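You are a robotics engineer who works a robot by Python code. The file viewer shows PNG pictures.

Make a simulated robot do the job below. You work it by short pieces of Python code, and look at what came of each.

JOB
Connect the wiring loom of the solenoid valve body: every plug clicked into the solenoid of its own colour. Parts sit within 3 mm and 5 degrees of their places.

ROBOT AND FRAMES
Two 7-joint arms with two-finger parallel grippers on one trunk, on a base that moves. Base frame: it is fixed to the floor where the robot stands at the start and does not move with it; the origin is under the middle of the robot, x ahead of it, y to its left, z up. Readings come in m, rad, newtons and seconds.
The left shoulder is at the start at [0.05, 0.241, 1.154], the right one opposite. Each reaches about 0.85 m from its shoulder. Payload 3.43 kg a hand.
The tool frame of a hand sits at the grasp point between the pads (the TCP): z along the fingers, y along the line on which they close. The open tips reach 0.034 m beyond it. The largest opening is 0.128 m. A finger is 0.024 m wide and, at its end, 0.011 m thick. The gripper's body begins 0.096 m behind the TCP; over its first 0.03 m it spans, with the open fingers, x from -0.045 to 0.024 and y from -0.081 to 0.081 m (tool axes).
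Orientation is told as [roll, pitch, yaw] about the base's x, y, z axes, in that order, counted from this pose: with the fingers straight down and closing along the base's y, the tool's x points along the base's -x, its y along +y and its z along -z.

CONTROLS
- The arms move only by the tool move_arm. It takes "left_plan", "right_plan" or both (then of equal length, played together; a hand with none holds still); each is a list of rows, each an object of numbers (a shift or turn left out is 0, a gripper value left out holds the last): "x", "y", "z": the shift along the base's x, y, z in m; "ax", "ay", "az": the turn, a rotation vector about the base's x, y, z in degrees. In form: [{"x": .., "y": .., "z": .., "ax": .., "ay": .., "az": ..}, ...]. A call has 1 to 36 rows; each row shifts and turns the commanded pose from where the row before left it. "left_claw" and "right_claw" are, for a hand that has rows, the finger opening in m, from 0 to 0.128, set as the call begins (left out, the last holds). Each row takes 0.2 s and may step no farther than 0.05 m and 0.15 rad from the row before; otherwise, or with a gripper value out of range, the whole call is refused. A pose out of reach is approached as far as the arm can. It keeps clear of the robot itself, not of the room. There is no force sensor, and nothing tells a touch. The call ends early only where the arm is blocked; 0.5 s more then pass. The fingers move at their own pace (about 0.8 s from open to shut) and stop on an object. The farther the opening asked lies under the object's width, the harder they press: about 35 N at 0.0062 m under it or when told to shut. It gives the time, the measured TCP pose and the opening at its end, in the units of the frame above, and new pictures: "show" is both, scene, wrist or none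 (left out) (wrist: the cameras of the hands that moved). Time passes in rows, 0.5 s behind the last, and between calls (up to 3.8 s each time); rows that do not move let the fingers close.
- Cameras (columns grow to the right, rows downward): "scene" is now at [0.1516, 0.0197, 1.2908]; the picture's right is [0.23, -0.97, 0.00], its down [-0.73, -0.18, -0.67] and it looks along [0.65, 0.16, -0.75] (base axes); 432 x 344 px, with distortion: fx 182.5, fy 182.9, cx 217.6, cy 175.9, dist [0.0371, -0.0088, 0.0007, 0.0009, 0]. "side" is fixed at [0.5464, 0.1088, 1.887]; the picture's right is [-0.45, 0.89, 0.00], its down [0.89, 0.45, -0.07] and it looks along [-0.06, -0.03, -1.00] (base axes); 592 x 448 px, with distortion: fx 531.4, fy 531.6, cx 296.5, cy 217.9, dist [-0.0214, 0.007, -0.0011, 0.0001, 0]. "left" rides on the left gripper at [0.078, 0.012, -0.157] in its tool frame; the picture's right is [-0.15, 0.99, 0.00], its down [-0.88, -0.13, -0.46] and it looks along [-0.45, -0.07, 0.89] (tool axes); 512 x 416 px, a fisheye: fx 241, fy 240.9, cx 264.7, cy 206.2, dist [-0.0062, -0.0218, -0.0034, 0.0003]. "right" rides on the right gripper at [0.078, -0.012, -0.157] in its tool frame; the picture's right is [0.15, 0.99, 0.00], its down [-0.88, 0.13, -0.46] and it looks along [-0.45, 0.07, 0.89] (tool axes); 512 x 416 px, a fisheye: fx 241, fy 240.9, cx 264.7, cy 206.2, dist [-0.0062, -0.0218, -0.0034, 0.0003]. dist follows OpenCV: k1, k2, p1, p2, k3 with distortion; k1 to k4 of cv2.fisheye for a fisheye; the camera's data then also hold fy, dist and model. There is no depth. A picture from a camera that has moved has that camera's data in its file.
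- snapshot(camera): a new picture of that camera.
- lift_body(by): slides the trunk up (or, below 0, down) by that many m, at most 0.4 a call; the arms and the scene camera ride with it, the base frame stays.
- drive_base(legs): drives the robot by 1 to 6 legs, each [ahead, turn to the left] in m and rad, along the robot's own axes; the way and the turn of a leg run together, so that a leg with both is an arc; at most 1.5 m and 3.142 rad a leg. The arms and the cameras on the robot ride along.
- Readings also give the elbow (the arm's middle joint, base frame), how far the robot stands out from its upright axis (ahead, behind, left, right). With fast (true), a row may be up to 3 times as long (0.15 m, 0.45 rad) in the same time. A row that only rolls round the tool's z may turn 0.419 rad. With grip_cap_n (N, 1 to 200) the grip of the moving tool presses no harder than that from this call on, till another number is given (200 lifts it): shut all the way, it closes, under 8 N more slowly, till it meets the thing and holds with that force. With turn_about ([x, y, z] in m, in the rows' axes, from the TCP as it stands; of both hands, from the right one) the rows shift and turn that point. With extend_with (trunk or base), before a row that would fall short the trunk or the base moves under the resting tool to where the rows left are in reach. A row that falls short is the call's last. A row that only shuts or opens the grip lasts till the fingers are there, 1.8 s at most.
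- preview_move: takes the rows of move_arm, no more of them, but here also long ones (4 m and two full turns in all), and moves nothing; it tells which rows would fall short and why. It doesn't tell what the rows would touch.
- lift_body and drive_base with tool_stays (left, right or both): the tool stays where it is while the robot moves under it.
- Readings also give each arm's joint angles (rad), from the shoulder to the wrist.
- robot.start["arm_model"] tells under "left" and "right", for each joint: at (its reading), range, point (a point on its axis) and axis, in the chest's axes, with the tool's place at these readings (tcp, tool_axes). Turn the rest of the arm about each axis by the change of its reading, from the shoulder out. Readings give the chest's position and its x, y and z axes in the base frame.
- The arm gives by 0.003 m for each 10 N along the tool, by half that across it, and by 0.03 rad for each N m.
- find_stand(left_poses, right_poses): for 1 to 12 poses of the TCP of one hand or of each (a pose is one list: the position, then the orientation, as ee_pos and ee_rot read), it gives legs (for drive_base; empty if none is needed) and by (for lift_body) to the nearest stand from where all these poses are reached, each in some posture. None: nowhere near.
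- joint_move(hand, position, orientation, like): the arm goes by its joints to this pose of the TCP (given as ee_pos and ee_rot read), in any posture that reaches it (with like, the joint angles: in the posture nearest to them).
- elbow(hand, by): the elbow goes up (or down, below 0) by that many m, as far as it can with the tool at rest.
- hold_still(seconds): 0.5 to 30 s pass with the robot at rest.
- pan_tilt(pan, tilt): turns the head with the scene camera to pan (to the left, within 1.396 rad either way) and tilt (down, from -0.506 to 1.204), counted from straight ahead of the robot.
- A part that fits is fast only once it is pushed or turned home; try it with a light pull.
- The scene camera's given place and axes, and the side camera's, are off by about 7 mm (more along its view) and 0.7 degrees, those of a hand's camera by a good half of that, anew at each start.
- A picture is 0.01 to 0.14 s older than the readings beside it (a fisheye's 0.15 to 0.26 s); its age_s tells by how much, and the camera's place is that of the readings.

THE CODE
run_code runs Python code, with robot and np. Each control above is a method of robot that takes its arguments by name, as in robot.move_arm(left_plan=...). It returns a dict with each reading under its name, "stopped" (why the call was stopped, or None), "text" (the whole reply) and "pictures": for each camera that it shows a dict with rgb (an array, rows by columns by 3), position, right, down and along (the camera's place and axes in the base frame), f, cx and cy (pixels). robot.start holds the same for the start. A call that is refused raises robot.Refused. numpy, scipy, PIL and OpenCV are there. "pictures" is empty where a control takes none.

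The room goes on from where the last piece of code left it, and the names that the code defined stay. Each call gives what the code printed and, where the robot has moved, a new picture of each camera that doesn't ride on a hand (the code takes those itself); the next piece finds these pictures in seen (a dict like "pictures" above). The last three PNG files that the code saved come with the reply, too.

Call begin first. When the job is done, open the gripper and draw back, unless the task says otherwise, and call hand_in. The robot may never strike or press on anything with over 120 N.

Request:
begin()

```text
The code runs in /workdir/runs/start0.
clock: 0.0
left_ee_pos: [0.419, 0.3099, 1.1891]
left_ee_rot: [0.0, -0.001, 0.001]
left_width: 0.1279
left_joint angles: [-0.482, 2.339, 0.885, 1.553, 2.248, -1.782, 0.569]
left_elbow: [0.1653, 0.4535, 1.3505]
right_ee_pos: [0.2968, -0.0667, 1.0954]
right_ee_rot: [-0.001, 0.002, 0.0]
right_width: 0.128
right_joint angles: [1.833, 0.419, -1.199, 2.049, -1.121, 1.864, -1.396]
right_elbow: [0.3291, -0.3481, 1.2349]
trunk travel left (down, up): [-0.325, 0.076]
robot x, y, heading: [-0.0022, 0.0022, 0.005]
stands out: [0.467, 0.28, 0.527, 0.414]
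chest position: [-0.0, 0.001, 1.1547]
chest axes: [[1.0, 0.0, 0.0], [0.0, 1.0, 0.0], [0.0, 0.0, 1.0]]
head pan, tilt: [0.237, 0.843]
at 0 s; pictures: scene, side
```

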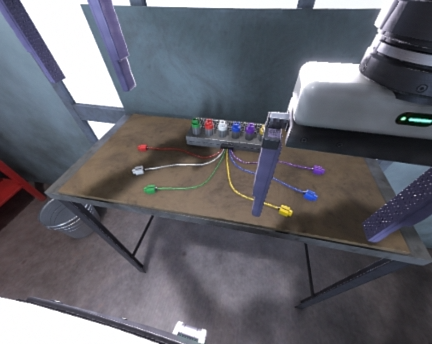

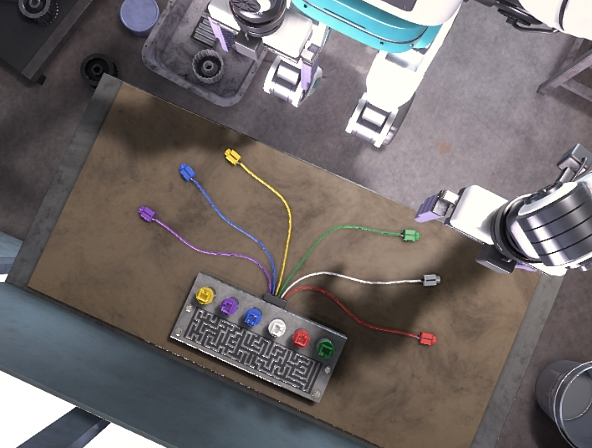

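```python
import cv2, json
from PIL import Image
s=robot.start
for k,v in s.items():
    if k not in('pictures','text'): print(k,v)
for k,p in s['pictures'].items():
    print(k,{a:b for a,b in p.items() if a!='rgb'})
def save(name,img,sc=1,crop=None):
    if isinstance(img,dict): img=img['rgb']
    img=np.asarray(img)
    if crop: img=img[crop[1]:crop[3],crop[0]:crop[2]]
    if sc!=1: img=cv2.resize(img,None,fx=sc,fy=sc,interpolation=cv2.INTER_CUBIC)
    Image.fromarray(img).save(name+'.png')
save('a',s['pictures']['side'],4,(120,130,460,420))
save('b',s['pictures']['scene'],6,(120,100,340,230))
```

```text
stopped None
clock 0.0
left_ee_pos [0.419, 0.3099, 1.1891]
left_ee_rot [0.0, -0.001, 0.001]
left_width 0.1279
left_joint angles [-0.482, 2.339, 0.885, 1.553, 2.248, -1.782, 0.569]
left_elbow [0.1653, 0.4535, 1.3505]
right_ee_pos [0.2968, -0.0667, 1.0954]
right_ee_rot [-0.001, 0.002, 0.0]
right_width 0.128
right_joint angles [1.833, 0.419, -1.199, 2.049, -1.121, 1.864, -1.396]
right_elbow [0.3291, -0.3481, 1.2349]
trunk travel left (down, up) [-0.325, 0.076]
robot x, y, heading [-0.0022, 0.0022, 0.005]
stands out [0.467, 0.28, 0.527, 0.414]
chest position [-0.0, 0.001, 1.1547]
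chest axes [[1.0, 0.0, 0.0], [0.0, 1.0, 0.0], [0.0, 0.0, 1.0]]
head pan, tilt [0.237, 0.843]
arm_model {'left': {'at': [-0.48171, 2.33909, 0.88436, 1.55404, 2.24764, -1.78111, 0.56845], 'range': [[-1.15192, 2.96706], [-0.40143, 2.56563], [-2.56563, 2.56563], [0.03491, 2.51327], [-2.86234, 2.86234], [-2.00713, 2.00713], [-3.00197, 3.00197]], 'point': [[0.05, 0.1767, 0.0], [0.05, 0.2411, 0.0], [0.0799, 0.308, 0.0573], [0.1662, 0.4533, 0.1949], [0.2515, 0.4174, 0.2273], [0.4198, 0.3102, 0.27], [0.4198, 0.3102, 0.215]], 'axis': [[0.0, -1.0, 0.0], [0.8862, 0.0, -0.4633], [-0.322, -0.7191, -0.6159], [0.4743, 0.4405, -0.7623], [-0.8246, 0.5254, -0.2095], [-0.5374, -0.8434, 0.0], [-0.0006, 0.0004, 1.0]], 'slides': [False, False, False, False, False, False, False], 'tcp': [0.4199, 0.3101, 0.034], 'tool_axes': [[-1.0, -0.0012, -0.0006], [-0.0012, 1.0, -0.0004], [0.0006, -0.0004, -1.0]]}, 'right': {'at': [1.83172, 0.41853, -1.19939, 2.04989, -1.12033, 1.86349, -1.39626], 'range': [[-1.15192, 2.96706], [-0.40143, 2.56563], [-2.56563, 2.56563], [0.03491, 2.51327], [-2.86234, 2.86234], [-2.00713, 2.00713], [-3.00197, 3.00197]], 'point': [[0.05, -0.1768, 0.0], [0.05, -0.2412, 0.0], [0.1321, -0.2789, 0.0219], [0.3291, -0.3501, 0.0821], [0.3314, -0.2589, 0.1181], [0.2977, -0.0666, 0.1772], [0.2976, -0.0666, 0.1222]], 'axis': [[0.0, -1.0, 0.0], [0.2581, 0.0, -0.9661], [0.8828, -0.4064, 0.2358], [-0.383, -0.3317, 0.8622], [-0.1654, 0.9429, 0.2892], [-0.9849, -0.1731, 0.001], [-0.0011, 0.0005, -1.0]], 'slides': [False, False, False, False, False, False, False], 'tcp': [0.2974, -0.0665, -0.0588], 'tool_axes': [[-1.0, 0.0006, 0.0011], [0.0006, 1.0, 0.0005], [-0.0011, 0.0005, -1.0]]}}
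scene {'position': array([0.1516, 0.0197, 1.2908]), 'right': array([ 0.235, -0.972,  0.   ]), 'down': array([-0.7254, -0.1754, -0.6656]), 'along': array([ 0.6469,  0.1564, -0.7463]), 'f': 182.5, 'cx': 217.6, 'cy': 175.9, 'fy': 182.9, 'dist': array([ 0.0371, -0.0088,  0.0007,  0.0009,  0.    ]), 'model': 'radial', 'age_s': 0.036}
right {'position': array([ 0.2212, -0.0788,  1.2519]), 'right': array([-0.143 ,  0.9897,  0.0013]), 'down': array([0.8818, 0.1268, 0.4543]), 'along': array([ 0.4495,  0.0662, -0.8908]), 'f': 241.0, 'cx': 264.7, 'cy': 206.2, 'fy': 240.9, 'dist': array([-0.0062, -0.0218, -0.0034,  0.0003]), 'model': 'fisheye', 'age_s': 0.201}
left {'position': array([0.3418, 0.3204, 1.3455]), 'right': array([ 0.1448,  0.9895, -0.    ]), 'down': array([ 0.8802, -0.1288,  0.4568]), 'along': array([ 0.452 , -0.0662, -0.8895]), 'f': 241.0, 'cx': 264.7, 'cy': 206.2, 'fy': 240.9, 'dist': array([-0.0062, -0.0218, -0.0034,  0.0003]), 'model': 'fisheye', 'age_s': 0.198}
side {'position': array([0.5464, 0.1088, 1.887 ]), 'right': array([-0.447 ,  0.8945,  0.    ]), 'down': array([ 0.8923,  0.4459, -0.0704]), 'along': array([-0.063 , -0.0315, -0.9975]), 'f': 531.4, 'cx': 296.5, 'cy': 217.9, 'fy': 531.6, 'dist': array([-0.0214,  0.007 , -0.0011,  0.0001,  0.    ]), 'model': 'radial', 'age_s': 0.039}
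at 0 s; pictures: a.png, b.png
```

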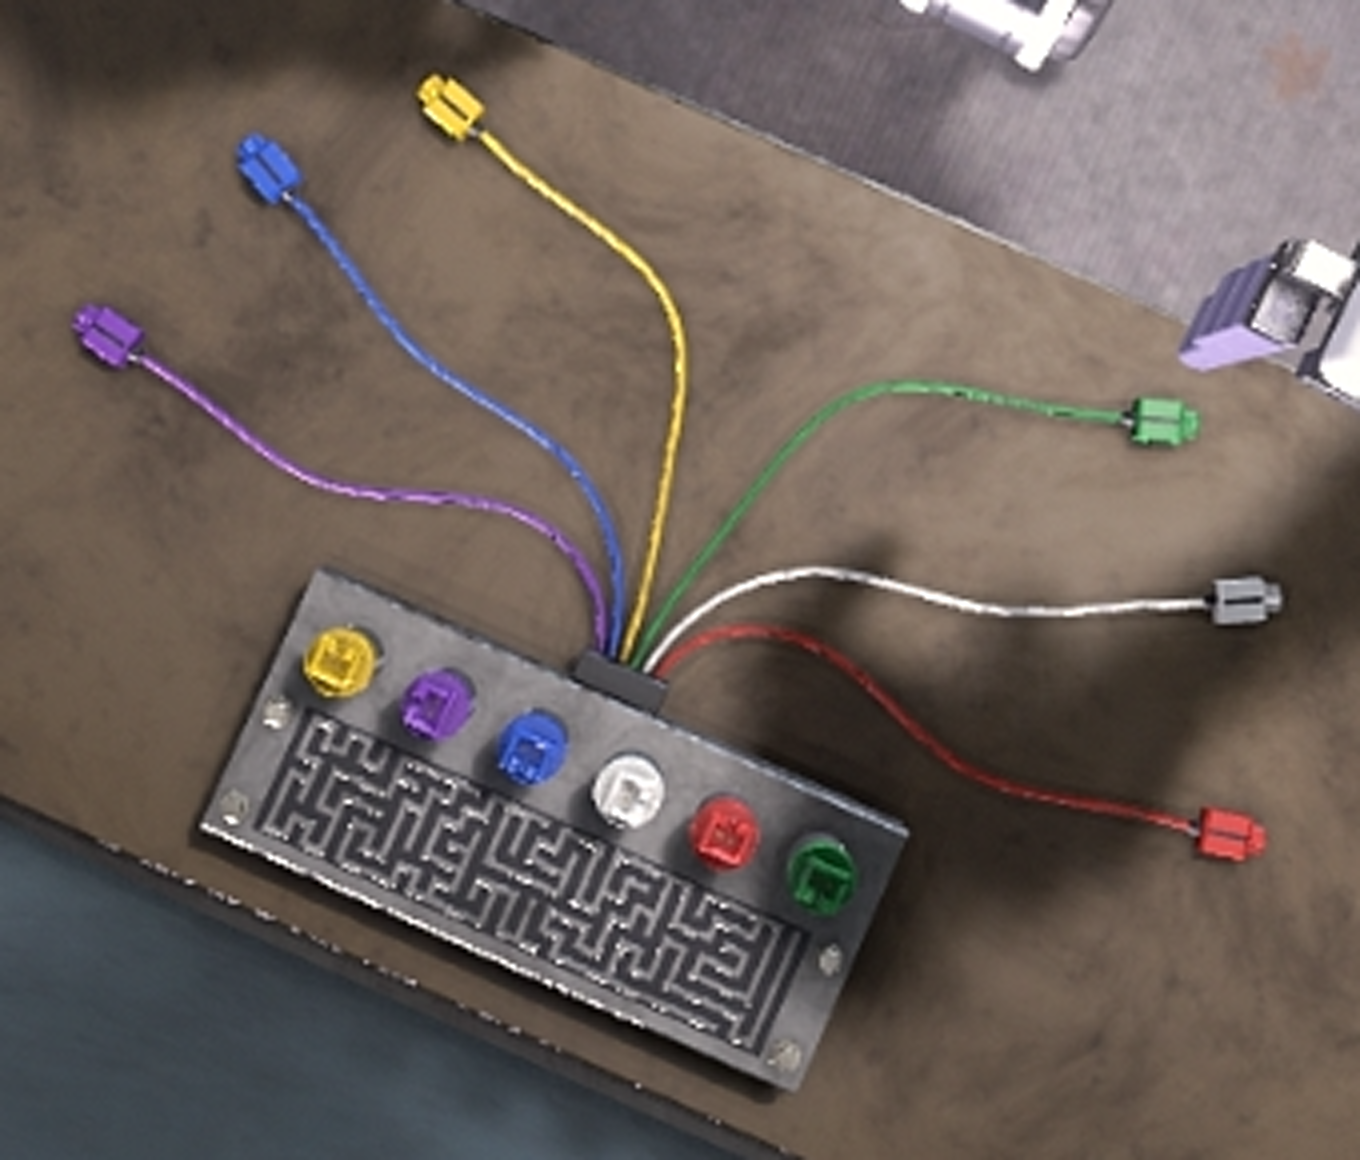

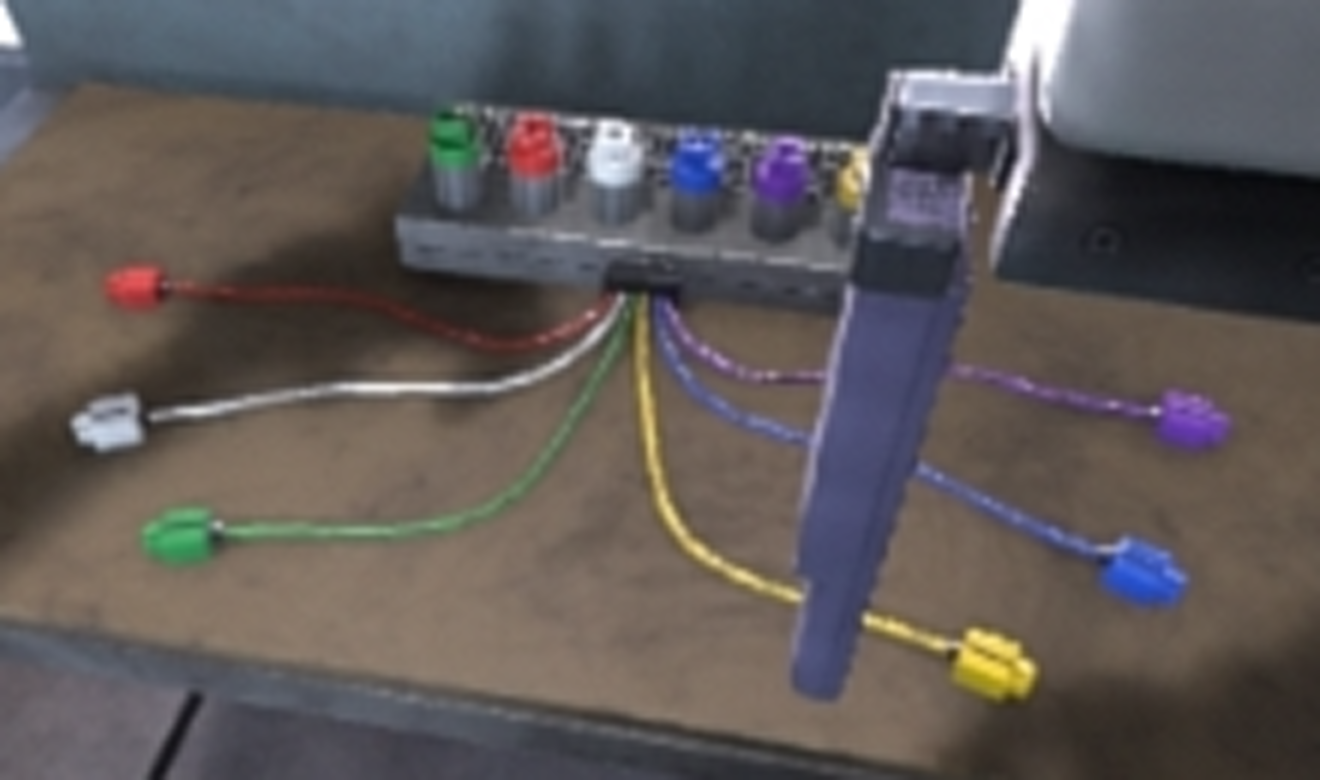

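```python
from scipy.spatial.transform import Rotation as Rot
from scipy.optimize import least_squares
np.set_printoptions(precision=4,suppress=True,linewidth=160)
def Kof(p): return np.array([[p['f'],0,p['cx']],[0,p.get('fy',p['f']),p['cy']],[0,0,1.]])
def Rof(p):
    R=np.array([p['right'],p['down'],p['along']]).T
    u,_,v=np.linalg.svd(R); return u@v
def ray(p,uv):
    uv=np.array(uv,float).reshape(-1,1,2)
    if p['model']=='fisheye': n=cv2.fisheye.undistortPoints(uv,Kof(p),np.array(p['dist'],float))
    else: n=cv2.undistortPoints(uv,Kof(p),np.array(p['dist'],float))
    n=n.reshape(-1,2); d=np.c_[n,np.ones(len(n))]@Rof(p).T
    d/=np.linalg.norm(d,axis=1)[:,None]
    return d if len(d)>1 else d[0]
def proj(p,X):
    X=np.array(X,float).reshape(-1,3); c=(X-p['position'])@Rof(p)
    if p['model']=='fisheye':
        r=np.hypot(c[:,0],c[:,1]); th=np.arctan2(r,c[:,2]); k=p['dist']
        td=th*(1+k[0]*th**2+k[1]*th**4+k[2]*th**6+k[3]*th**8)
        uv=np.c_[p['cx']+p['f']*td*c[:,0]/np.maximum(r,1e-12),p['cy']+p['fy']*td*c[:,1]/np.maximum(r,1e-12)]
    else: uv=cv2.projectPoints(c,np.zeros(3),np.zeros(3),Kof(p),np.array(p['dist'],float))[0].reshape(-1,2)
    return uv if len(uv)>1 else uv[0]
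def onz(p,uv,z):
    d=ray(p,uv); o=np.array(p['position'])
    if d.ndim==1: return o+d*(z-o[2])/d[2]
    return o+d*((z-o[2])/d[:,2])[:,None]
def tri(obs):
    A=np.zeros((3,3));b=np.zeros(3)
    for p,uv in obs:
        d=ray(p,uv);M=np.eye(3)-np.outer(d,d);A+=M;b+=M@p['position']
    X=np.linalg.solve(A,b)
    return X,[np.round(proj(p,X)-uv,1) for p,uv in obs]
P=s['pictures']
sd={'red':(1232,833),'white':(1243,600),'green':(1162,422),'yellow':(452,107),'blue':(270,168),'purple':(110,337),'sg':(822,880),'sr':(723,838),'sw':(627,795),'sb':(530,752),'sp':(433,707)}
sc={'red':(138,287),'white':(112,423),'green':(182,535),'yellow':(990,663),'blue':(1143,570),'purple':(1190,420),'sg':(452,120),'sr':(535,125),'sw':(617,130),'sb':(700,142),'sp':(785,148)}
for k in sd:
    print(k,*tri([(P['side'],np.array(sd[k])/4+[120,130]-.375),(P['scene'],np.array(sc[k])/6+[120,100]-.42)]))
save('a',P['left'],2);save('b',P['right'],2)
```

```text
red [0.5763 0.3956 0.8782] [array([-1.7,  0.1]), array([-0.9,  0. ])]
white [0.4753 0.3542 0.8768] [array([-1.1,  0.1]), array([-0.7,  0. ])]
green [0.4164 0.2834 0.8778] [array([-0.9,  0.1]), array([-0.6,  0.1])]
yellow [ 0.432  -0.0865  0.8828] [array([-0.8, -0.5]), array([-0.7, -0.1])]
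blue [ 0.4967 -0.1514  0.8847] [array([-1.2, -0.9]), array([-1.2, -0.2])]
purple [ 0.6024 -0.1832  0.8826] [array([-1.4, -1. ]), array([-1.2, -0.1])]
sg [0.67   0.2248 0.9564] [array([-0.6, -0.1]), array([-0.3, -0. ])]
sr [0.6729 0.1778 0.9584] [array([-0.9, -0.2]), array([-0.5, -0. ])]
sw [0.6746 0.1319 0.9608] [array([-1.1, -0.3]), array([-0.6, -0. ])]
sb [0.6772 0.0862 0.9585] [array([-1.1, -0.4]), array([-0.6, -0. ])]
sp [0.6783 0.0402 0.9609] [array([-1. , -0.4]), array([-0.6, -0. ])]
at 0 s; pictures: a.png, b.png
```

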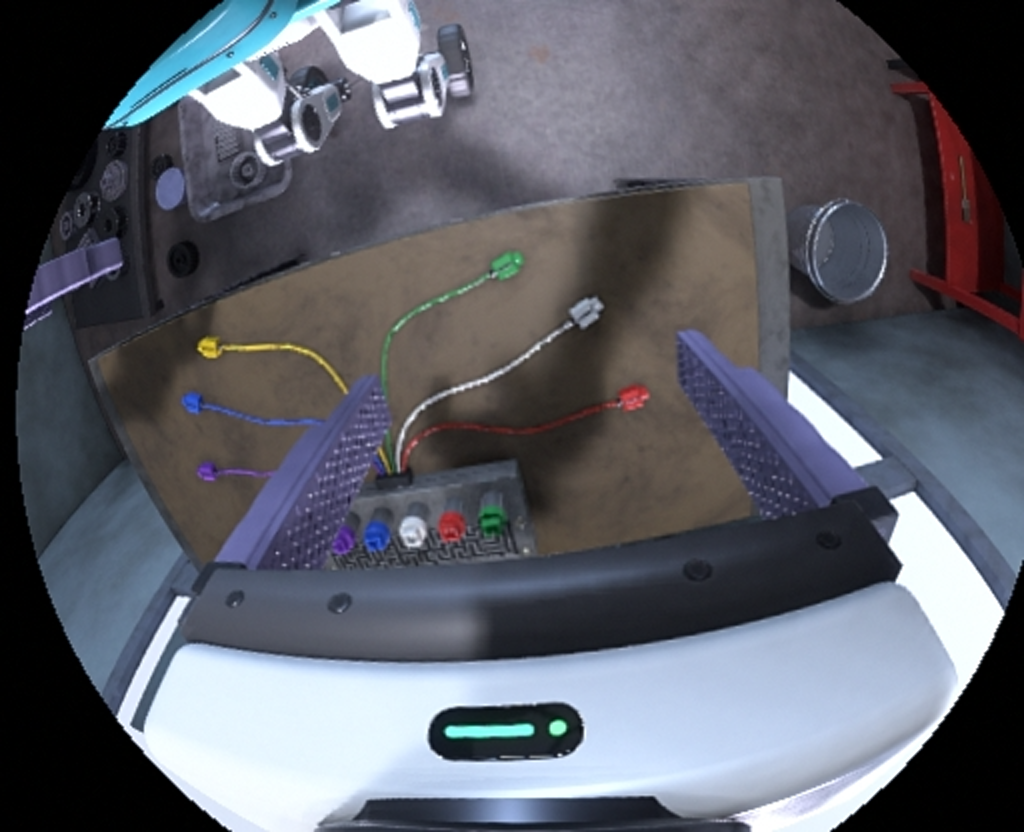

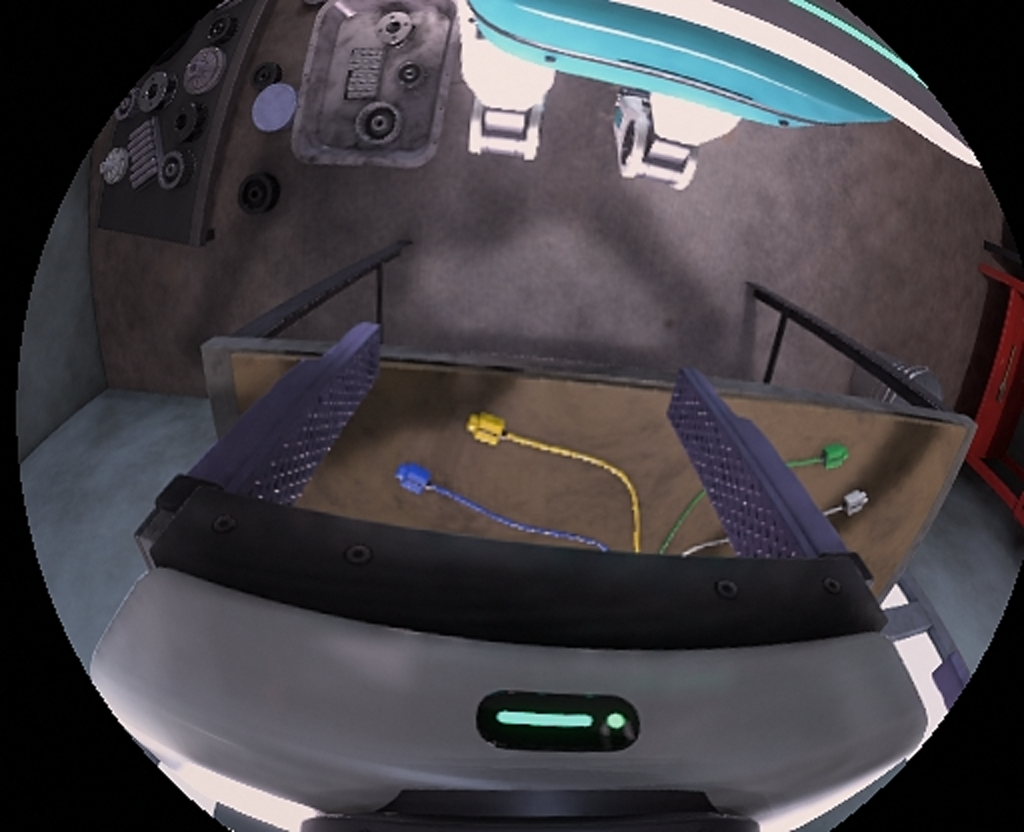

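```python
for n,uv in dict(e1=(0,283),e2=(150,361),e3=(310,445),f1=(120,78),f2=(400,208),b1=(200,272),b2=(347,338),b3=(318,402),b4=(170,337)).items():
    print(n,onz(P['side'],uv,0.87 if n[0]!='b' else 0.90))
for uv in [(130,114),(200,118),(300,150),(345,154)]: print(uv,onz(P['scene'],uv,0.87))
R0=np.diag([-1.,1,-1])
def RofE(e): return Rot.from_euler('xyz',e).as_matrix()@R0
def EofR(R): return Rot.from_matrix(R@R0).as_euler('xyz')
ST=dict(s)
def upd(r):
    global ST
    ST=dict(ST); ST.update({k:v for k,v in r.items() if k!='pictures'})
    if r.get('stopped'): print('STOPPED:',r['stopped'])
    return r
def pose(h): return np.array(ST[h+'_ee_pos']),RofE(ST[h+'_ee_rot'])
def rows_between(p0,Ra,p1,Rb,step=0.03,astep=0.11,nmin=1):
    rv=Rot.from_matrix(Rb@Ra.T).as_rotvec(); d=np.array(p1)-p0
    n=int(max(nmin,np.ceil(np.linalg.norm(d)/step),np.ceil(np.linalg.norm(rv)/astep)))
    a=np.degrees(rv)/n; d=d/n
    return [dict(x=float(d[0]),y=float(d[1]),z=float(d[2]),ax=float(a[0]),ay=float(a[1]),az=float(a[2])) for i in range(n)]
def prev(h,wps):
    p,R=pose(h); rows=[]
    for p1,R1 in wps:
        rows+=rows_between(p,R,p1,R1,0.3,0.6); p,R=np.array(p1),R1
    r=robot.preview_move(**{h+'_plan':rows}); return r['text']
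print(prev('left',[([0.66,0.2,1.05],R0)]))
print(prev('right',[([0.66,0.0,1.05],R0)]))
```

```text
e1 [ 0.8481 -0.3752  0.87  ]
e2 [ 0.8485 -0.0497  0.87  ]
e3 [0.8519 0.2897 0.87  ]
f1 [ 0.3912 -0.3558  0.87  ]
f2 [0.3762 0.2462 0.87  ]
b1 [ 0.6537 -0.0373  0.9   ]
b2 [0.6403 0.2594 0.9   ]
b3 [0.7676 0.2631 0.9   ]
b4 [ 0.7843 -0.0322  0.9   ]
(130, 114) [0.7777 0.5645 0.87  ]
(200, 118) [0.8212 0.2593 0.87  ]
(300, 150) [ 0.7022 -0.144   0.87  ]
(345, 154) [ 0.7149 -0.2889  0.87  ]
left hand would fall short: row 1 (row 1: joint 1, 2 at its end (1 is at the shoulder); short by 0.138 m and 0.0 rad; no clear posture reaches the last pose from here; it does with the base 0.1 m ahead and 0.0 to the left; it does with the tool turned by [0.0, -0.262, 0.0] rad about the base axes; with extend_with the robot looks for a place from which the rows are in reach)
right hand would fall short: row 2 (row 2: the arm is stretched; short by 0.061 m and 0.0 rad; no clear posture reaches the last pose from here; it does with the base 0.2 m ahead and 0.0 to the left; it does with the tool turned by [0.367, -0.367, 0.0] rad about the base axes; with extend_with the robot looks for a place from which the rows are in reach)
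at 0 s; pictures: scene, side
```

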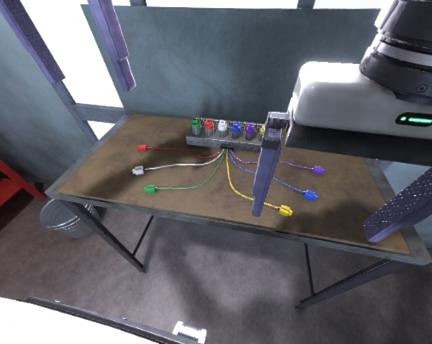

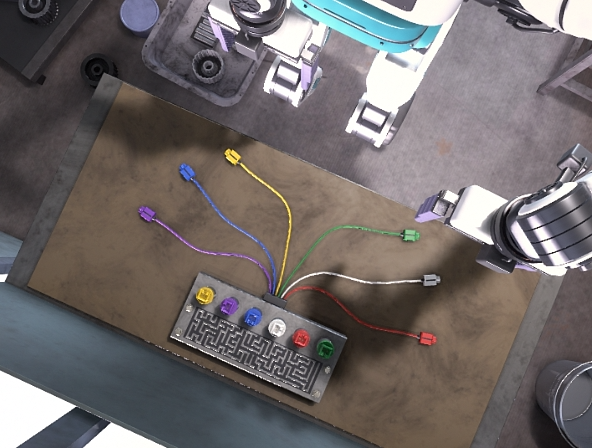

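```python
AM=s['arm_model']
def fk(h,q,full=False):
    m=AM[h]; R=np.eye(3); t=np.zeros(3); pts=[]
    for i in range(7):
        a=np.array(m['axis'][i]);a=a/np.linalg.norm(a); p=np.array(m['point'][i])
        pts.append(R@p+t)
        th=q[i]-m['at'][i]; K=np.array([[0,-a[2],a[1]],[a[2],0,-a[0]],[-a[1],a[0],0]])
        Ri=np.eye(3)+np.sin(th)*K+(1-np.cos(th))*K@K
        t=R@(p-Ri@p)+t; R=R@Ri
    T=R@np.array(m['tcp'])+t; A=R@np.array(m['tool_axes']).T
    return (T,A,np.array(pts)) if full else (T,A)
def chest(): return np.array(ST['chest position']),np.array(ST['chest axes']).T
def ik(h,p,R,q0,ch=None,w=0.003):
    c,C=ch if ch else chest()
    p=C.T@(np.array(p)-c); R=C.T@R
    rg=np.array(AM[h]['range']); lo=rg[:,0]+0.03; hi=rg[:,1]-0.03; mid=rg.mean(1); half=(hi-lo)/2
    def f(q):
        T,A=fk(h,q); return np.r_[(T-p),0.3*Rot.from_matrix(A@R.T).as_rotvec(),w*((q-mid)/half)**3]
    r=least_squares(f,np.clip(q0,lo+1e-3,hi-1e-3),bounds=(lo,hi),max_nfev=60)
    q=r.x; return q,np.linalg.norm(r.fun[:6]),np.min(np.minimum(q-rg[:,0],rg[:,1]-q))
def iks(h,p,R,ch=None,n=12):
    rg=np.array(AM[h]['range']); out=[]; rng=np.random.default_rng(0)
    for i in range(n):
        q,e,m=ik(h,p,R,rng.uniform(rg[:,0],rg[:,1]),ch)
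        if e<0.003 and all(np.abs(q-o[0]).max()>0.3 for o in out): out.append((q,m))
    return sorted(out,key=lambda o:-o[1])
import time;t=time.time()
for h,p in(('left',[0.6,0.2,1.05]),('right',[0.6,0.0,1.05])):
  for q,m in iks(h,p,RofE([0,-0.3,0])): print(h,q,round(m,2),fk(h,q,True)[2][3]+chest()[0])
print(time.time()-t)
print(fk('left',[0]*7,True))
```

```text
left [ 1.9092  0.5844 -1.718   1.3749 -1.5145  1.4535 -2.3569] 0.55 [0.3052 0.3966 1.2413]
right [ 1.851   0.0547 -1.6331  1.0321  1.5863 -1.5062  0.9775] 0.46 [ 0.3488 -0.2371  1.2395]
right [ 1.8929  0.0503 -1.712   1.0319 -1.4796  1.462  -2.1664] 0.45 [ 0.3455 -0.2359  1.2504]
1.861912488937378
(array([ 0.0499,  0.2411, -0.8461]), array([[-1.,  0., -0.],
       [ 0.,  1.,  0.],
       [ 0.,  0., -1.]]), array([[ 0.05  ,  0.1767,  0.    ],
       [ 0.05  ,  0.2411,  0.    ],
       [ 0.0499,  0.2411, -0.093 ],
       [ 0.07  ,  0.2411, -0.31  ],
       [ 0.05  ,  0.2411, -0.406 ],
       [ 0.0499,  0.2412, -0.6101],
       [ 0.0499,  0.2412, -0.6651]]))
at 0 s; pictures: none, as the robot has not moved
```

```python
def jm(h,p,R,like=None):
    kw=dict(hand=h,position=[float(x) for x in p],orientation=[float(x) for x in EofR(R)])
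    if like is not None: kw['like']=[float(x) for x in like]
    r=upd(robot.joint_move(**kw)); rep(h); return r
def rep(h): print(h,ST[h+'_ee_pos'],ST[h+'_ee_rot'],'w',ST[h+'_width'],'q',ST[h+'_joint angles'],'t',ST['clock'])
def snap(c):
    r=robot.snapshot(camera=c); return r['pictures'][c]
sol=iks('left',[0.48,0.32,1.05],R0)
for q,m in sol: print(q,m,fk('left',q,True)[2][3]+chest()[0])
```

```text
[ 2.0316  0.9389 -1.8025  1.5881 -1.2999  1.7101 -2.5051] 0.2970147283174518 [0.2302 0.4808 1.2389]
[ 2.0275  0.9392 -1.7964  1.5878  1.8394 -1.7128  0.6373] 0.29437541014189694 [0.2304 0.4808 1.2383]
[-0.762   2.3239  0.8119  1.5881 -1.0522  1.4698 -2.6048] 0.2416956748065897 [0.2136 0.4584 1.3062]
[-0.7595  2.326   0.8077  1.5877  2.0921 -1.4677  0.5355] 0.23966977931507127 [0.2136 0.458  1.3069]
[ 2.4349 -0.3714  2.4257  1.588   0.7341  1.2443  2.431 ] 0.030000881736255425 [0.2522 0.1419 1.3682]
[ 2.4344 -0.3714  2.4252  1.5872 -2.4073 -1.2448 -0.7105] 0.03000000000034181 [0.2523 0.1419 1.3681]
at 0 s; pictures: none, as the robot has not moved
```

```python
r=jm('left',[0.48,0.32,1.08],R0,[2.03,0.94,-1.8,1.59,1.84,-1.71,0.64]); print(r['text'])
L1=snap('left'); save('a',L1,2)
```

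```text
left [0.4801, 0.3207, 1.0796] [-0.001, 0.003, -0.002] w 0.1279 q [2.012, 0.918, -1.688, 1.532, 1.834, -1.817, 0.628] t 5.1
clock: 5.1
left_ee_pos: [0.4801, 0.3207, 1.0796]
left_ee_rot: [-0.001, 0.003, -0.002]
left_width: 0.1279
left_joint angles: [2.012, 0.918, -1.688, 1.532, 1.834, -1.817, 0.628]
left_elbow: [0.235, 0.4751, 1.2392]
right_ee_pos: [0.2969, -0.0668, 1.0956]
right_ee_rot: [-0.001, 0.002, 0.0]
right_width: 0.128
right_joint angles: [1.831, 0.417, -1.197, 2.049, -1.119, 1.866, -1.396]
right_elbow: [0.3287, -0.3489, 1.2352]
trunk travel left (down, up): [-0.325, 0.076]
robot x, y, heading: [-0.0022, 0.0022, 0.005]
stands out: [0.529, 0.28, 0.54, 0.414]
chest position: [-0.0003, -0.0, 1.1528]
chest axes: [[1.0, 0.0, -0.0001], [0.0, 1.0, 0.0001], [0.0001, -0.0001, 1.0]]
head pan, tilt: [0.237, 0.843]
at 5 s; pictures: scene, side, a.png
```

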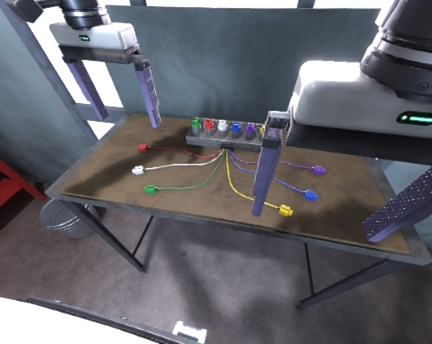

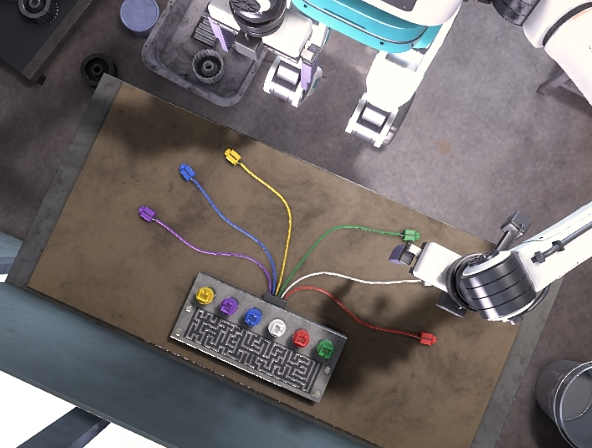

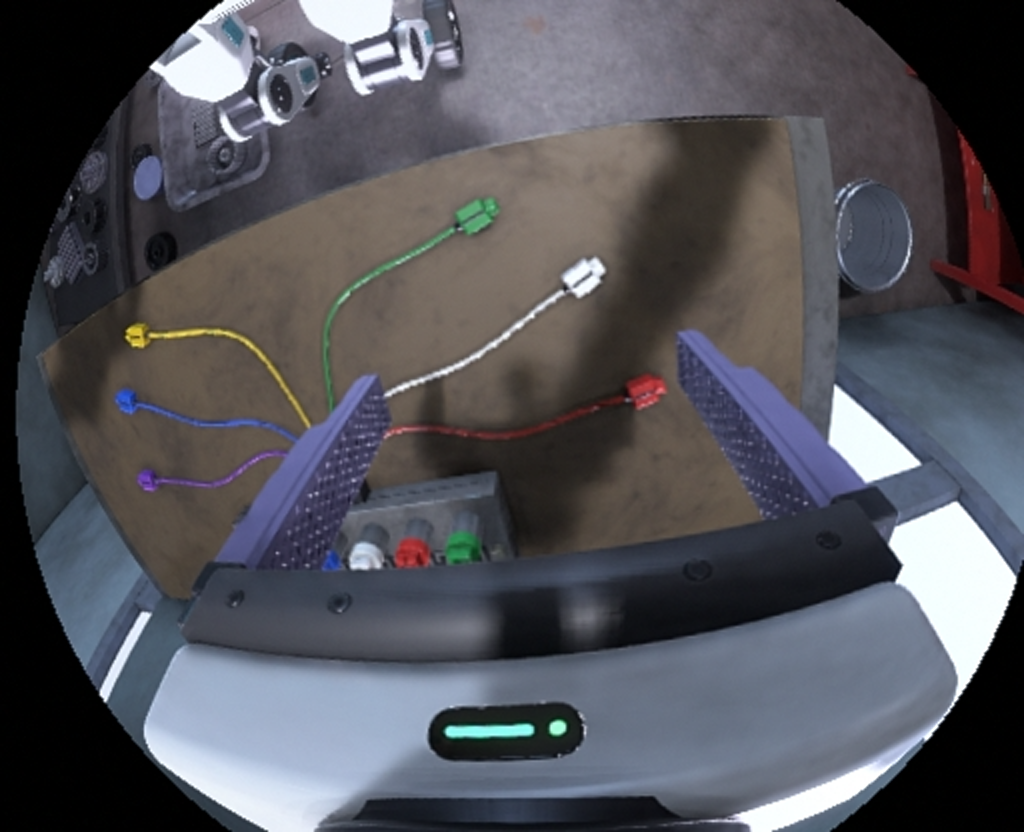

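```python
def path(h,wps,claw=None,step=0.03,astep=0.11,pad=0,quiet=False,**kw):
    p,R=pose(h); rows=[]
    for p1,R1 in wps:
        if R1 is None: R1=R
        rows+=rows_between(p,R,p1,R1,step,astep); p,R=np.array(p1,float),R1
    rows+=[dict(x=0.)]*pad
    for i in range(0,len(rows),36):
        a={h+'_plan':rows[i:i+36]}
        if claw is not None and i==0: a[h+'_claw']=float(claw)
        r=upd(robot.move_arm(**a,**kw))
        if r.get('stopped'): break
    pm,Rm=pose(h)
    if not quiet:
        rep(h); print('  err mm',(pm-p)*1e3,'deg',np.degrees(Rot.from_matrix(Rm@R.T).as_rotvec()))
    return r
def go(h,p,R=None,**kw): return path(h,[(p,R)],**kw)
def view(p,X,half=0.03,n=600,up=None):
    "virtual pinhole view centred on X"
    X=np.array(X,float); z=X-p['position']; z/=np.linalg.norm(z)
    d=-np.array(up,float) if up is not None else np.array(p['down'])
    x=np.cross(d,z);x/=np.linalg.norm(x);y=np.cross(z,x)
    g=(np.arange(n)-(n-1)/2)*2*half/n
    G=X+g[None,:,None]*x+g[:,None,None]*y
    uv=proj(p,G.reshape(-1,3)).reshape(n,n,2).astype(np.float32)
    return cv2.remap(p['rgb'],uv[...,0],uv[...,1],cv2.INTER_LANCZOS4)
def ortho(p,X,ex,ey,hx,hy,res=0.0001):
    nx=int(round(2*hx/res));ny=int(round(2*hy/res))
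    gx=(np.arange(nx)-nx/2)*res; gy=(np.arange(ny)-ny/2)*res
    G=np.array(X,float)+gx[None,:,None]*np.array(ex,float)+gy[:,None,None]*np.array(ey,float)
    uv=proj(p,G.reshape(-1,3)).reshape(ny,nx,2).astype(np.float32)
    return cv2.remap(p['rgb'],uv[...,0],uv[...,1],cv2.INTER_LANCZOS4)
go('left',[0.49,0.30,0.95],R0)
L2=snap('left'); save('a',L2,2)
print(tri([(L1,(477/2,216/2)),(P['left'],(507/2,265/2))]))
save('b',np.hstack([view(L2,[0.4164,0.2834,0.878],0.035),view(L2,[0.4753,0.3542,0.878],0.035)]))
```

```text
left [0.4892, 0.2984, 0.9495] [0.002, -0.003, -0.001] w 0.1279 q [1.785, 0.929, -1.778, 1.649, 1.693, -1.525, 0.702] t 6.7
  err mm [-0.8 -1.6 -0.5] deg [ 0.1145 -0.1719 -0.0571]
(array([0.4193, 0.2875, 0.8617]), [array([-0.7,  0.4]), array([ 0.6, -0.3])])
at 7 s; pictures: scene, side, a.png, b.png
```

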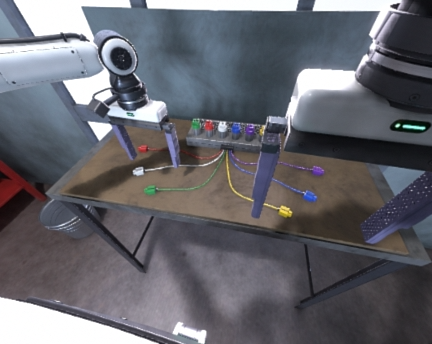

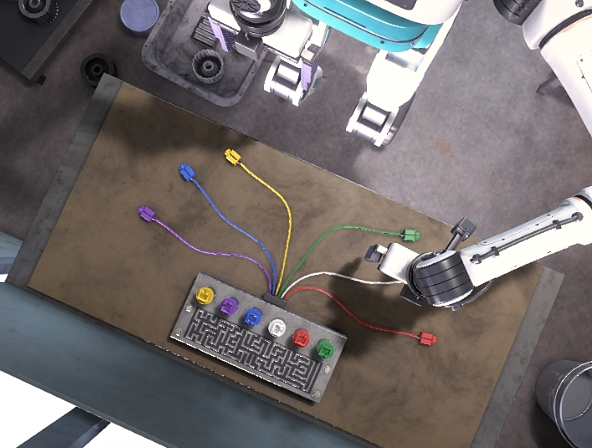

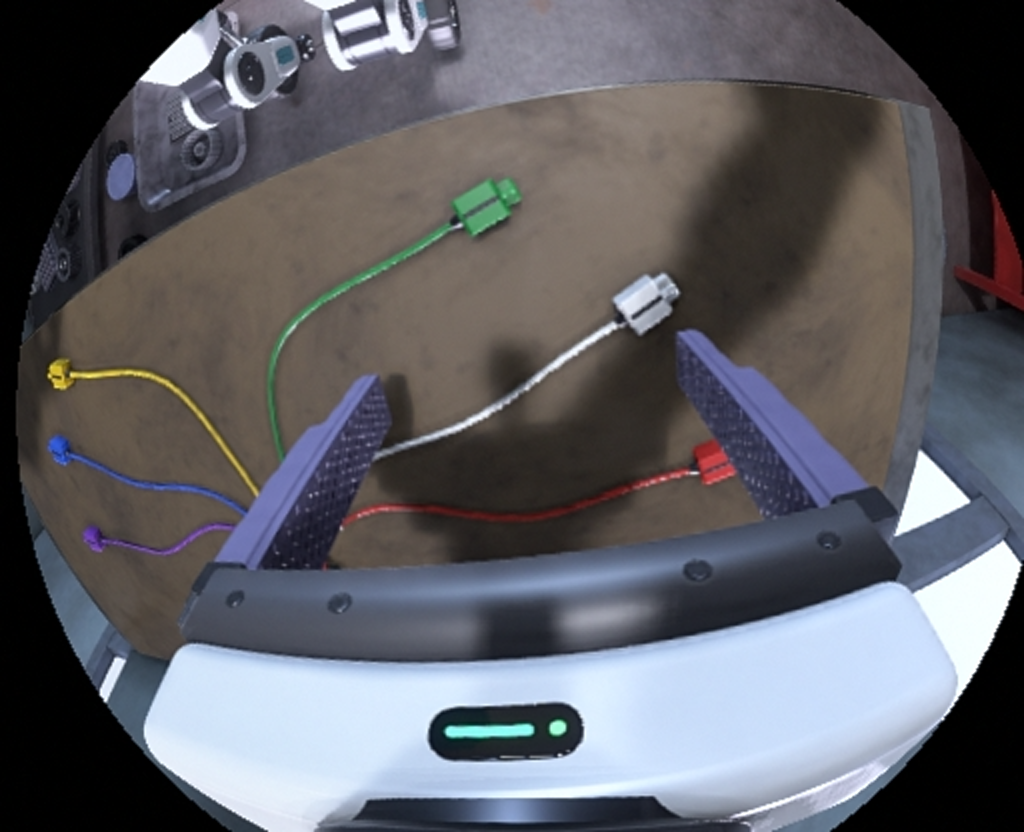

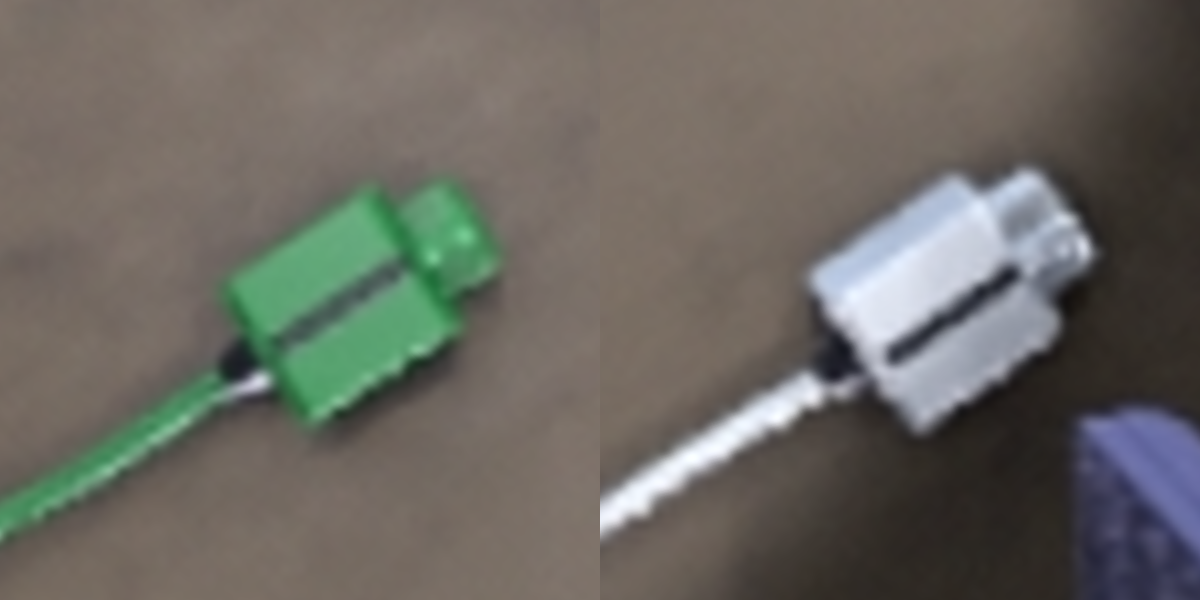

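```python
go('left',[0.46,0.30,1.06],R0)
r=upd(robot.drive_base(legs=[[0.12,0]])); print(r['text'])
for p,e in(([0.70,0.17,1.03],[0,0,0]),([0.72,0.17,1.02],[0,-0.2,0])):
    print(prev('left',[(p,RofE(e))]))
```

```text
left [0.4603, 0.3006, 1.0617] [-0.003, -0.002, -0.001] w 0.1279 q [1.988, 0.953, -1.684, 1.674, 1.836, -1.768, 0.733] t 7.9
  err mm [0.3 0.6 1.7] deg [-0.1719 -0.1145 -0.0575]
clock: 9.4
left_ee_pos: [0.5822, 0.3009, 1.0629]
left_ee_rot: [-0.002, 0.002, 0.0]
left_width: 0.1279
left_joint angles: [1.986, 0.953, -1.686, 1.676, 1.836, -1.77, 0.733]
left_elbow: [0.3487, 0.4821, 1.2353]
right_ee_pos: [0.4182, -0.0663, 1.0951]
right_ee_rot: [-0.001, 0.002, 0.002]
right_width: 0.128
right_joint angles: [1.826, 0.419, -1.201, 2.056, -1.127, 1.861, -1.395]
right_elbow: [0.4491, -0.3528, 1.2387]
trunk travel left (down, up): [-0.328, 0.073]
robot x, y, heading: [0.1219, 0.0015, 0.002]
stands out: [0.509, 0.28, 0.547, 0.414]
chest position: [0.1202, 0.001, 1.1573]
chest axes: [[1.0, 0.0014, -0.0003], [-0.0014, 1.0, 0.0], [0.0003, 0.0, 1.0]]
head pan, tilt: [0.237, 0.843]
every row is in reach
every row is in reach
at 9 s; pictures: scene, side
```

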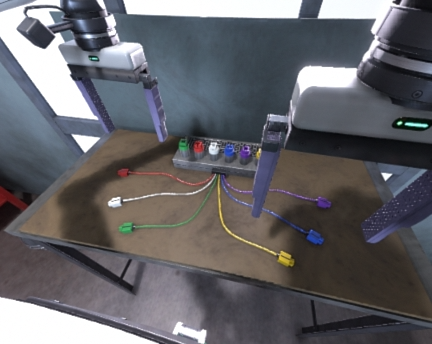

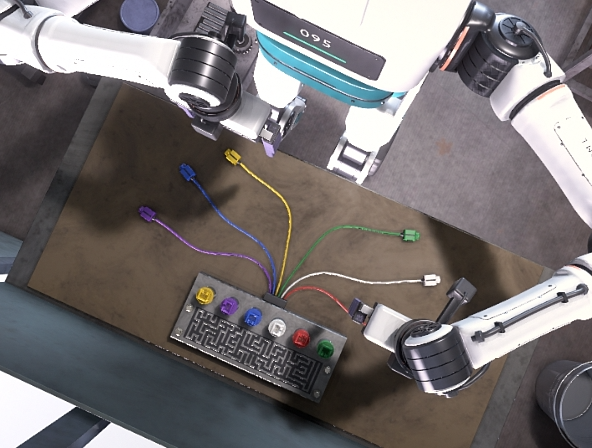

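```python
go('left',[0.70,0.18,1.03],R0)
L3=snap('left'); save('a',L3,2)
SK={'green':[0.67,0.2248,0.956],'red':[0.6729,0.1778,0.957],'white':[0.6746,0.1319,0.957],'blue':[0.6772,0.0862,0.957],'purple':[0.6783,0.0402,0.957],'yellow':[0.680,-0.006,0.957]}
def tile(ims,nc=3):
    ims=list(ims)
    while len(ims)%nc: ims.append(np.zeros_like(ims[0]))
    return np.vstack([np.hstack(ims[i:i+nc]) for i in range(0,len(ims),nc)])
save('b',tile([view(L3,SK[k],0.028,450) for k in SK]))
```

```text
left [0.6972, 0.1791, 1.0279] [0.0, 0.004, 0.0] w 0.1279 q [1.833, 0.415, -1.695, 1.089, 1.792, -1.669, 0.668] t 11.1
  err mm [-2.8 -0.9 -2.1] deg [0.     0.2292 0.    ]
at 11 s; pictures: scene, side, a.png, b.png
```

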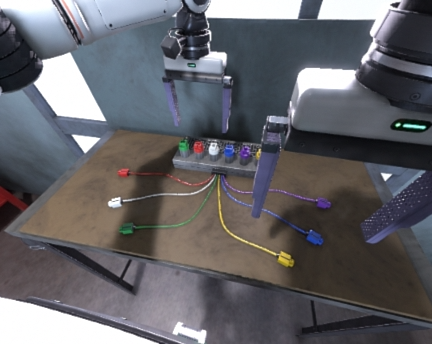

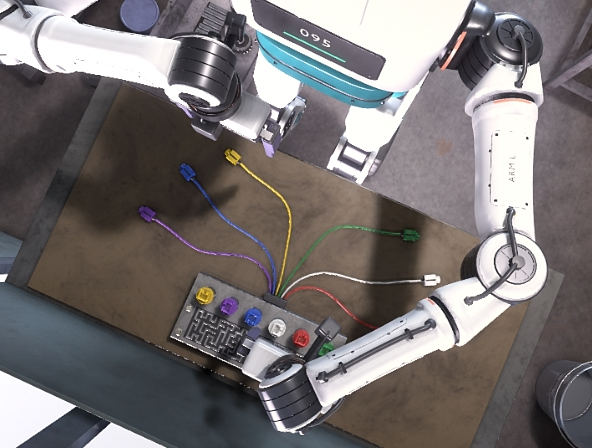

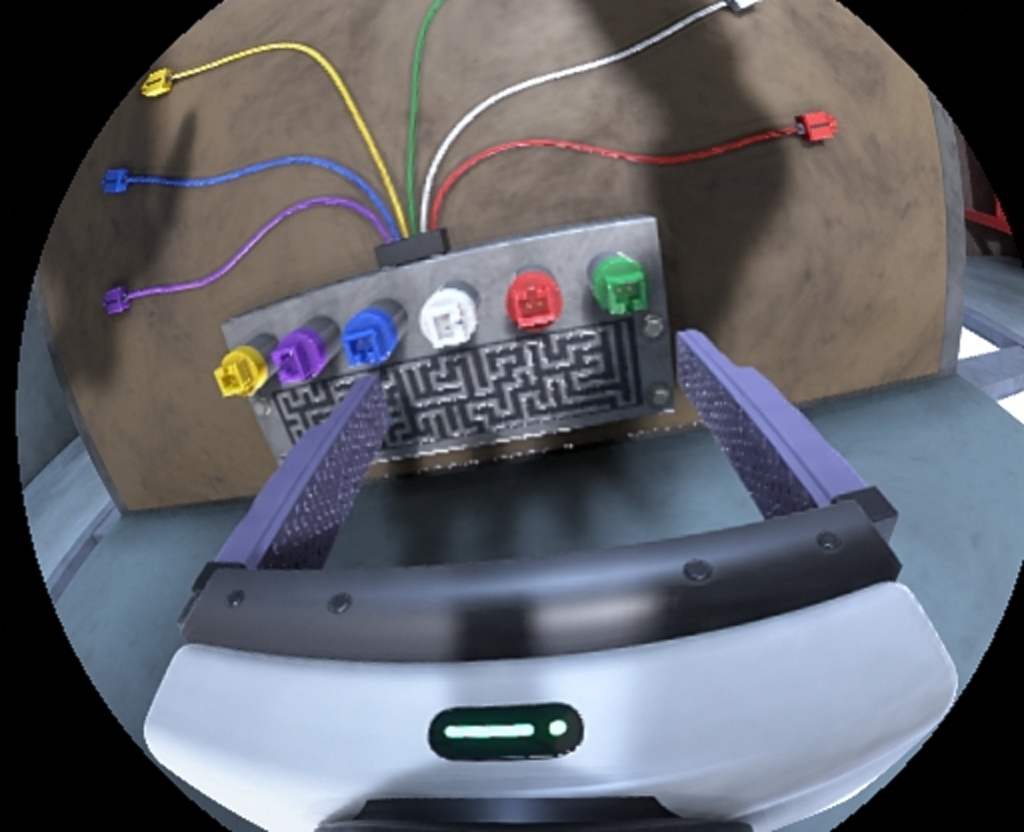

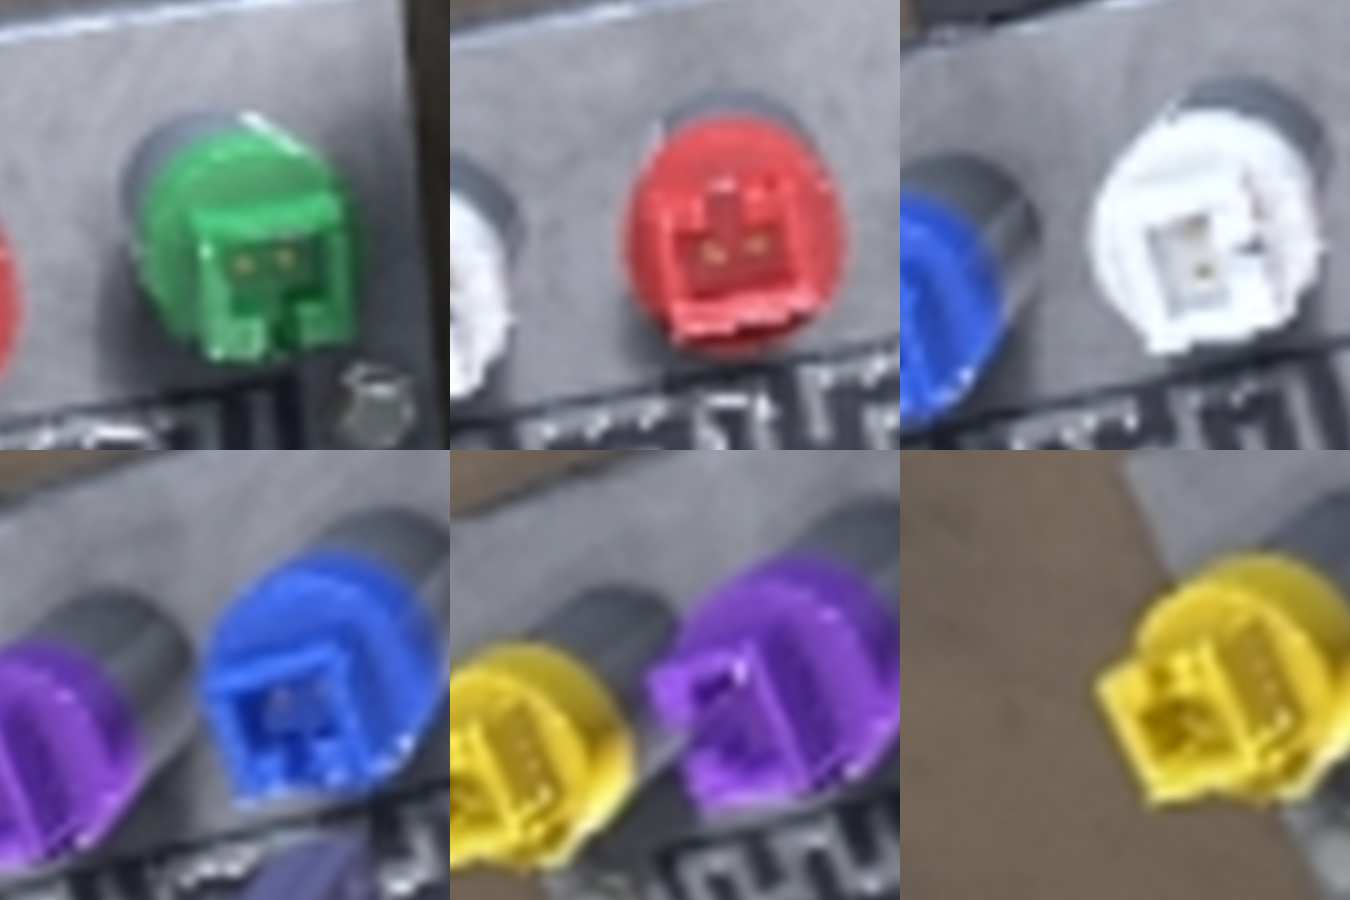

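```python
obs={'green':[(L1,(477,216)),(L2,(482,207)),(P['left'],(507,265))],
'white':[(L1,(582,277)),(L2,(644,305)),(P['left'],(585,313))],
'red':[(L1,(644,392)),(L3,(816,127)),(P['left'],(633,398))],
'yellow':[(L1,(138,336)),(L2,(62,374)),(L3,(157,82)),(P['left'],(209,347))]}
for k,o in obs.items(): print(k,*tri([(p,np.array(uv)/2-.25) for p,uv in o]))
for z in(0.855,0.865):
    print(onz(L3,np.array([(122,513),(250,498),(500,468),(800,406),(945,375)])/2,z))
sn=seen['scene']
for uv in[(215,19),(330,19),(120,21)]:
    d=ray(sn,uv); print(sn['position']+d*(0.85-sn['position'][0])/d[0])
for uv in[(0,343),(100,395),(190,443)]:
    print(onz(P['side'],uv,1.2))
save('a',sn,3)
```

```text
green [0.4188 0.287  0.8609] [array([-0.8,  0.4]), array([0.1, 0. ]), array([ 0.6, -0.3])]
white [0.4743 0.358  0.8842] [array([-1.3,  0.3]), array([ 0.1, -0.4]), array([1., 0.])]
red [0.5819 0.4023 0.87  ] [array([-0.7,  0.1]), array([-0.2, -0.1]), array([0.6, 0.1])]
yellow [ 0.4365 -0.0903  0.8695] [array([-0.4, -0.3]), array([-0.7,  0. ]), array([0.2, 0.6]), array([ 0.7, -0.1])]
[[ 0.8551 -0.3718  0.855 ]
 [ 0.8412 -0.1212  0.855 ]
 [ 0.834   0.1354  0.855 ]
 [ 0.8138  0.3982  0.855 ]
 [ 0.8051  0.5947  0.855 ]]
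[[ 0.848  -0.3548  0.865 ]
 [ 0.8345 -0.1118  0.865 ]
 [ 0.8275  0.1371  0.865 ]
 [ 0.808   0.392   0.865 ]
 [ 0.7995  0.5825  0.865 ]]
[0.85   0.1678 1.2088]
[ 0.85   -0.0943  1.2156]
[0.85   0.4377 1.1939]
[ 0.8176 -0.1815  1.2   ]
[ 0.8172 -0.0356  1.2   ]
[0.8187 0.0942 1.2   ]
at 11 s; pictures: a.png
```

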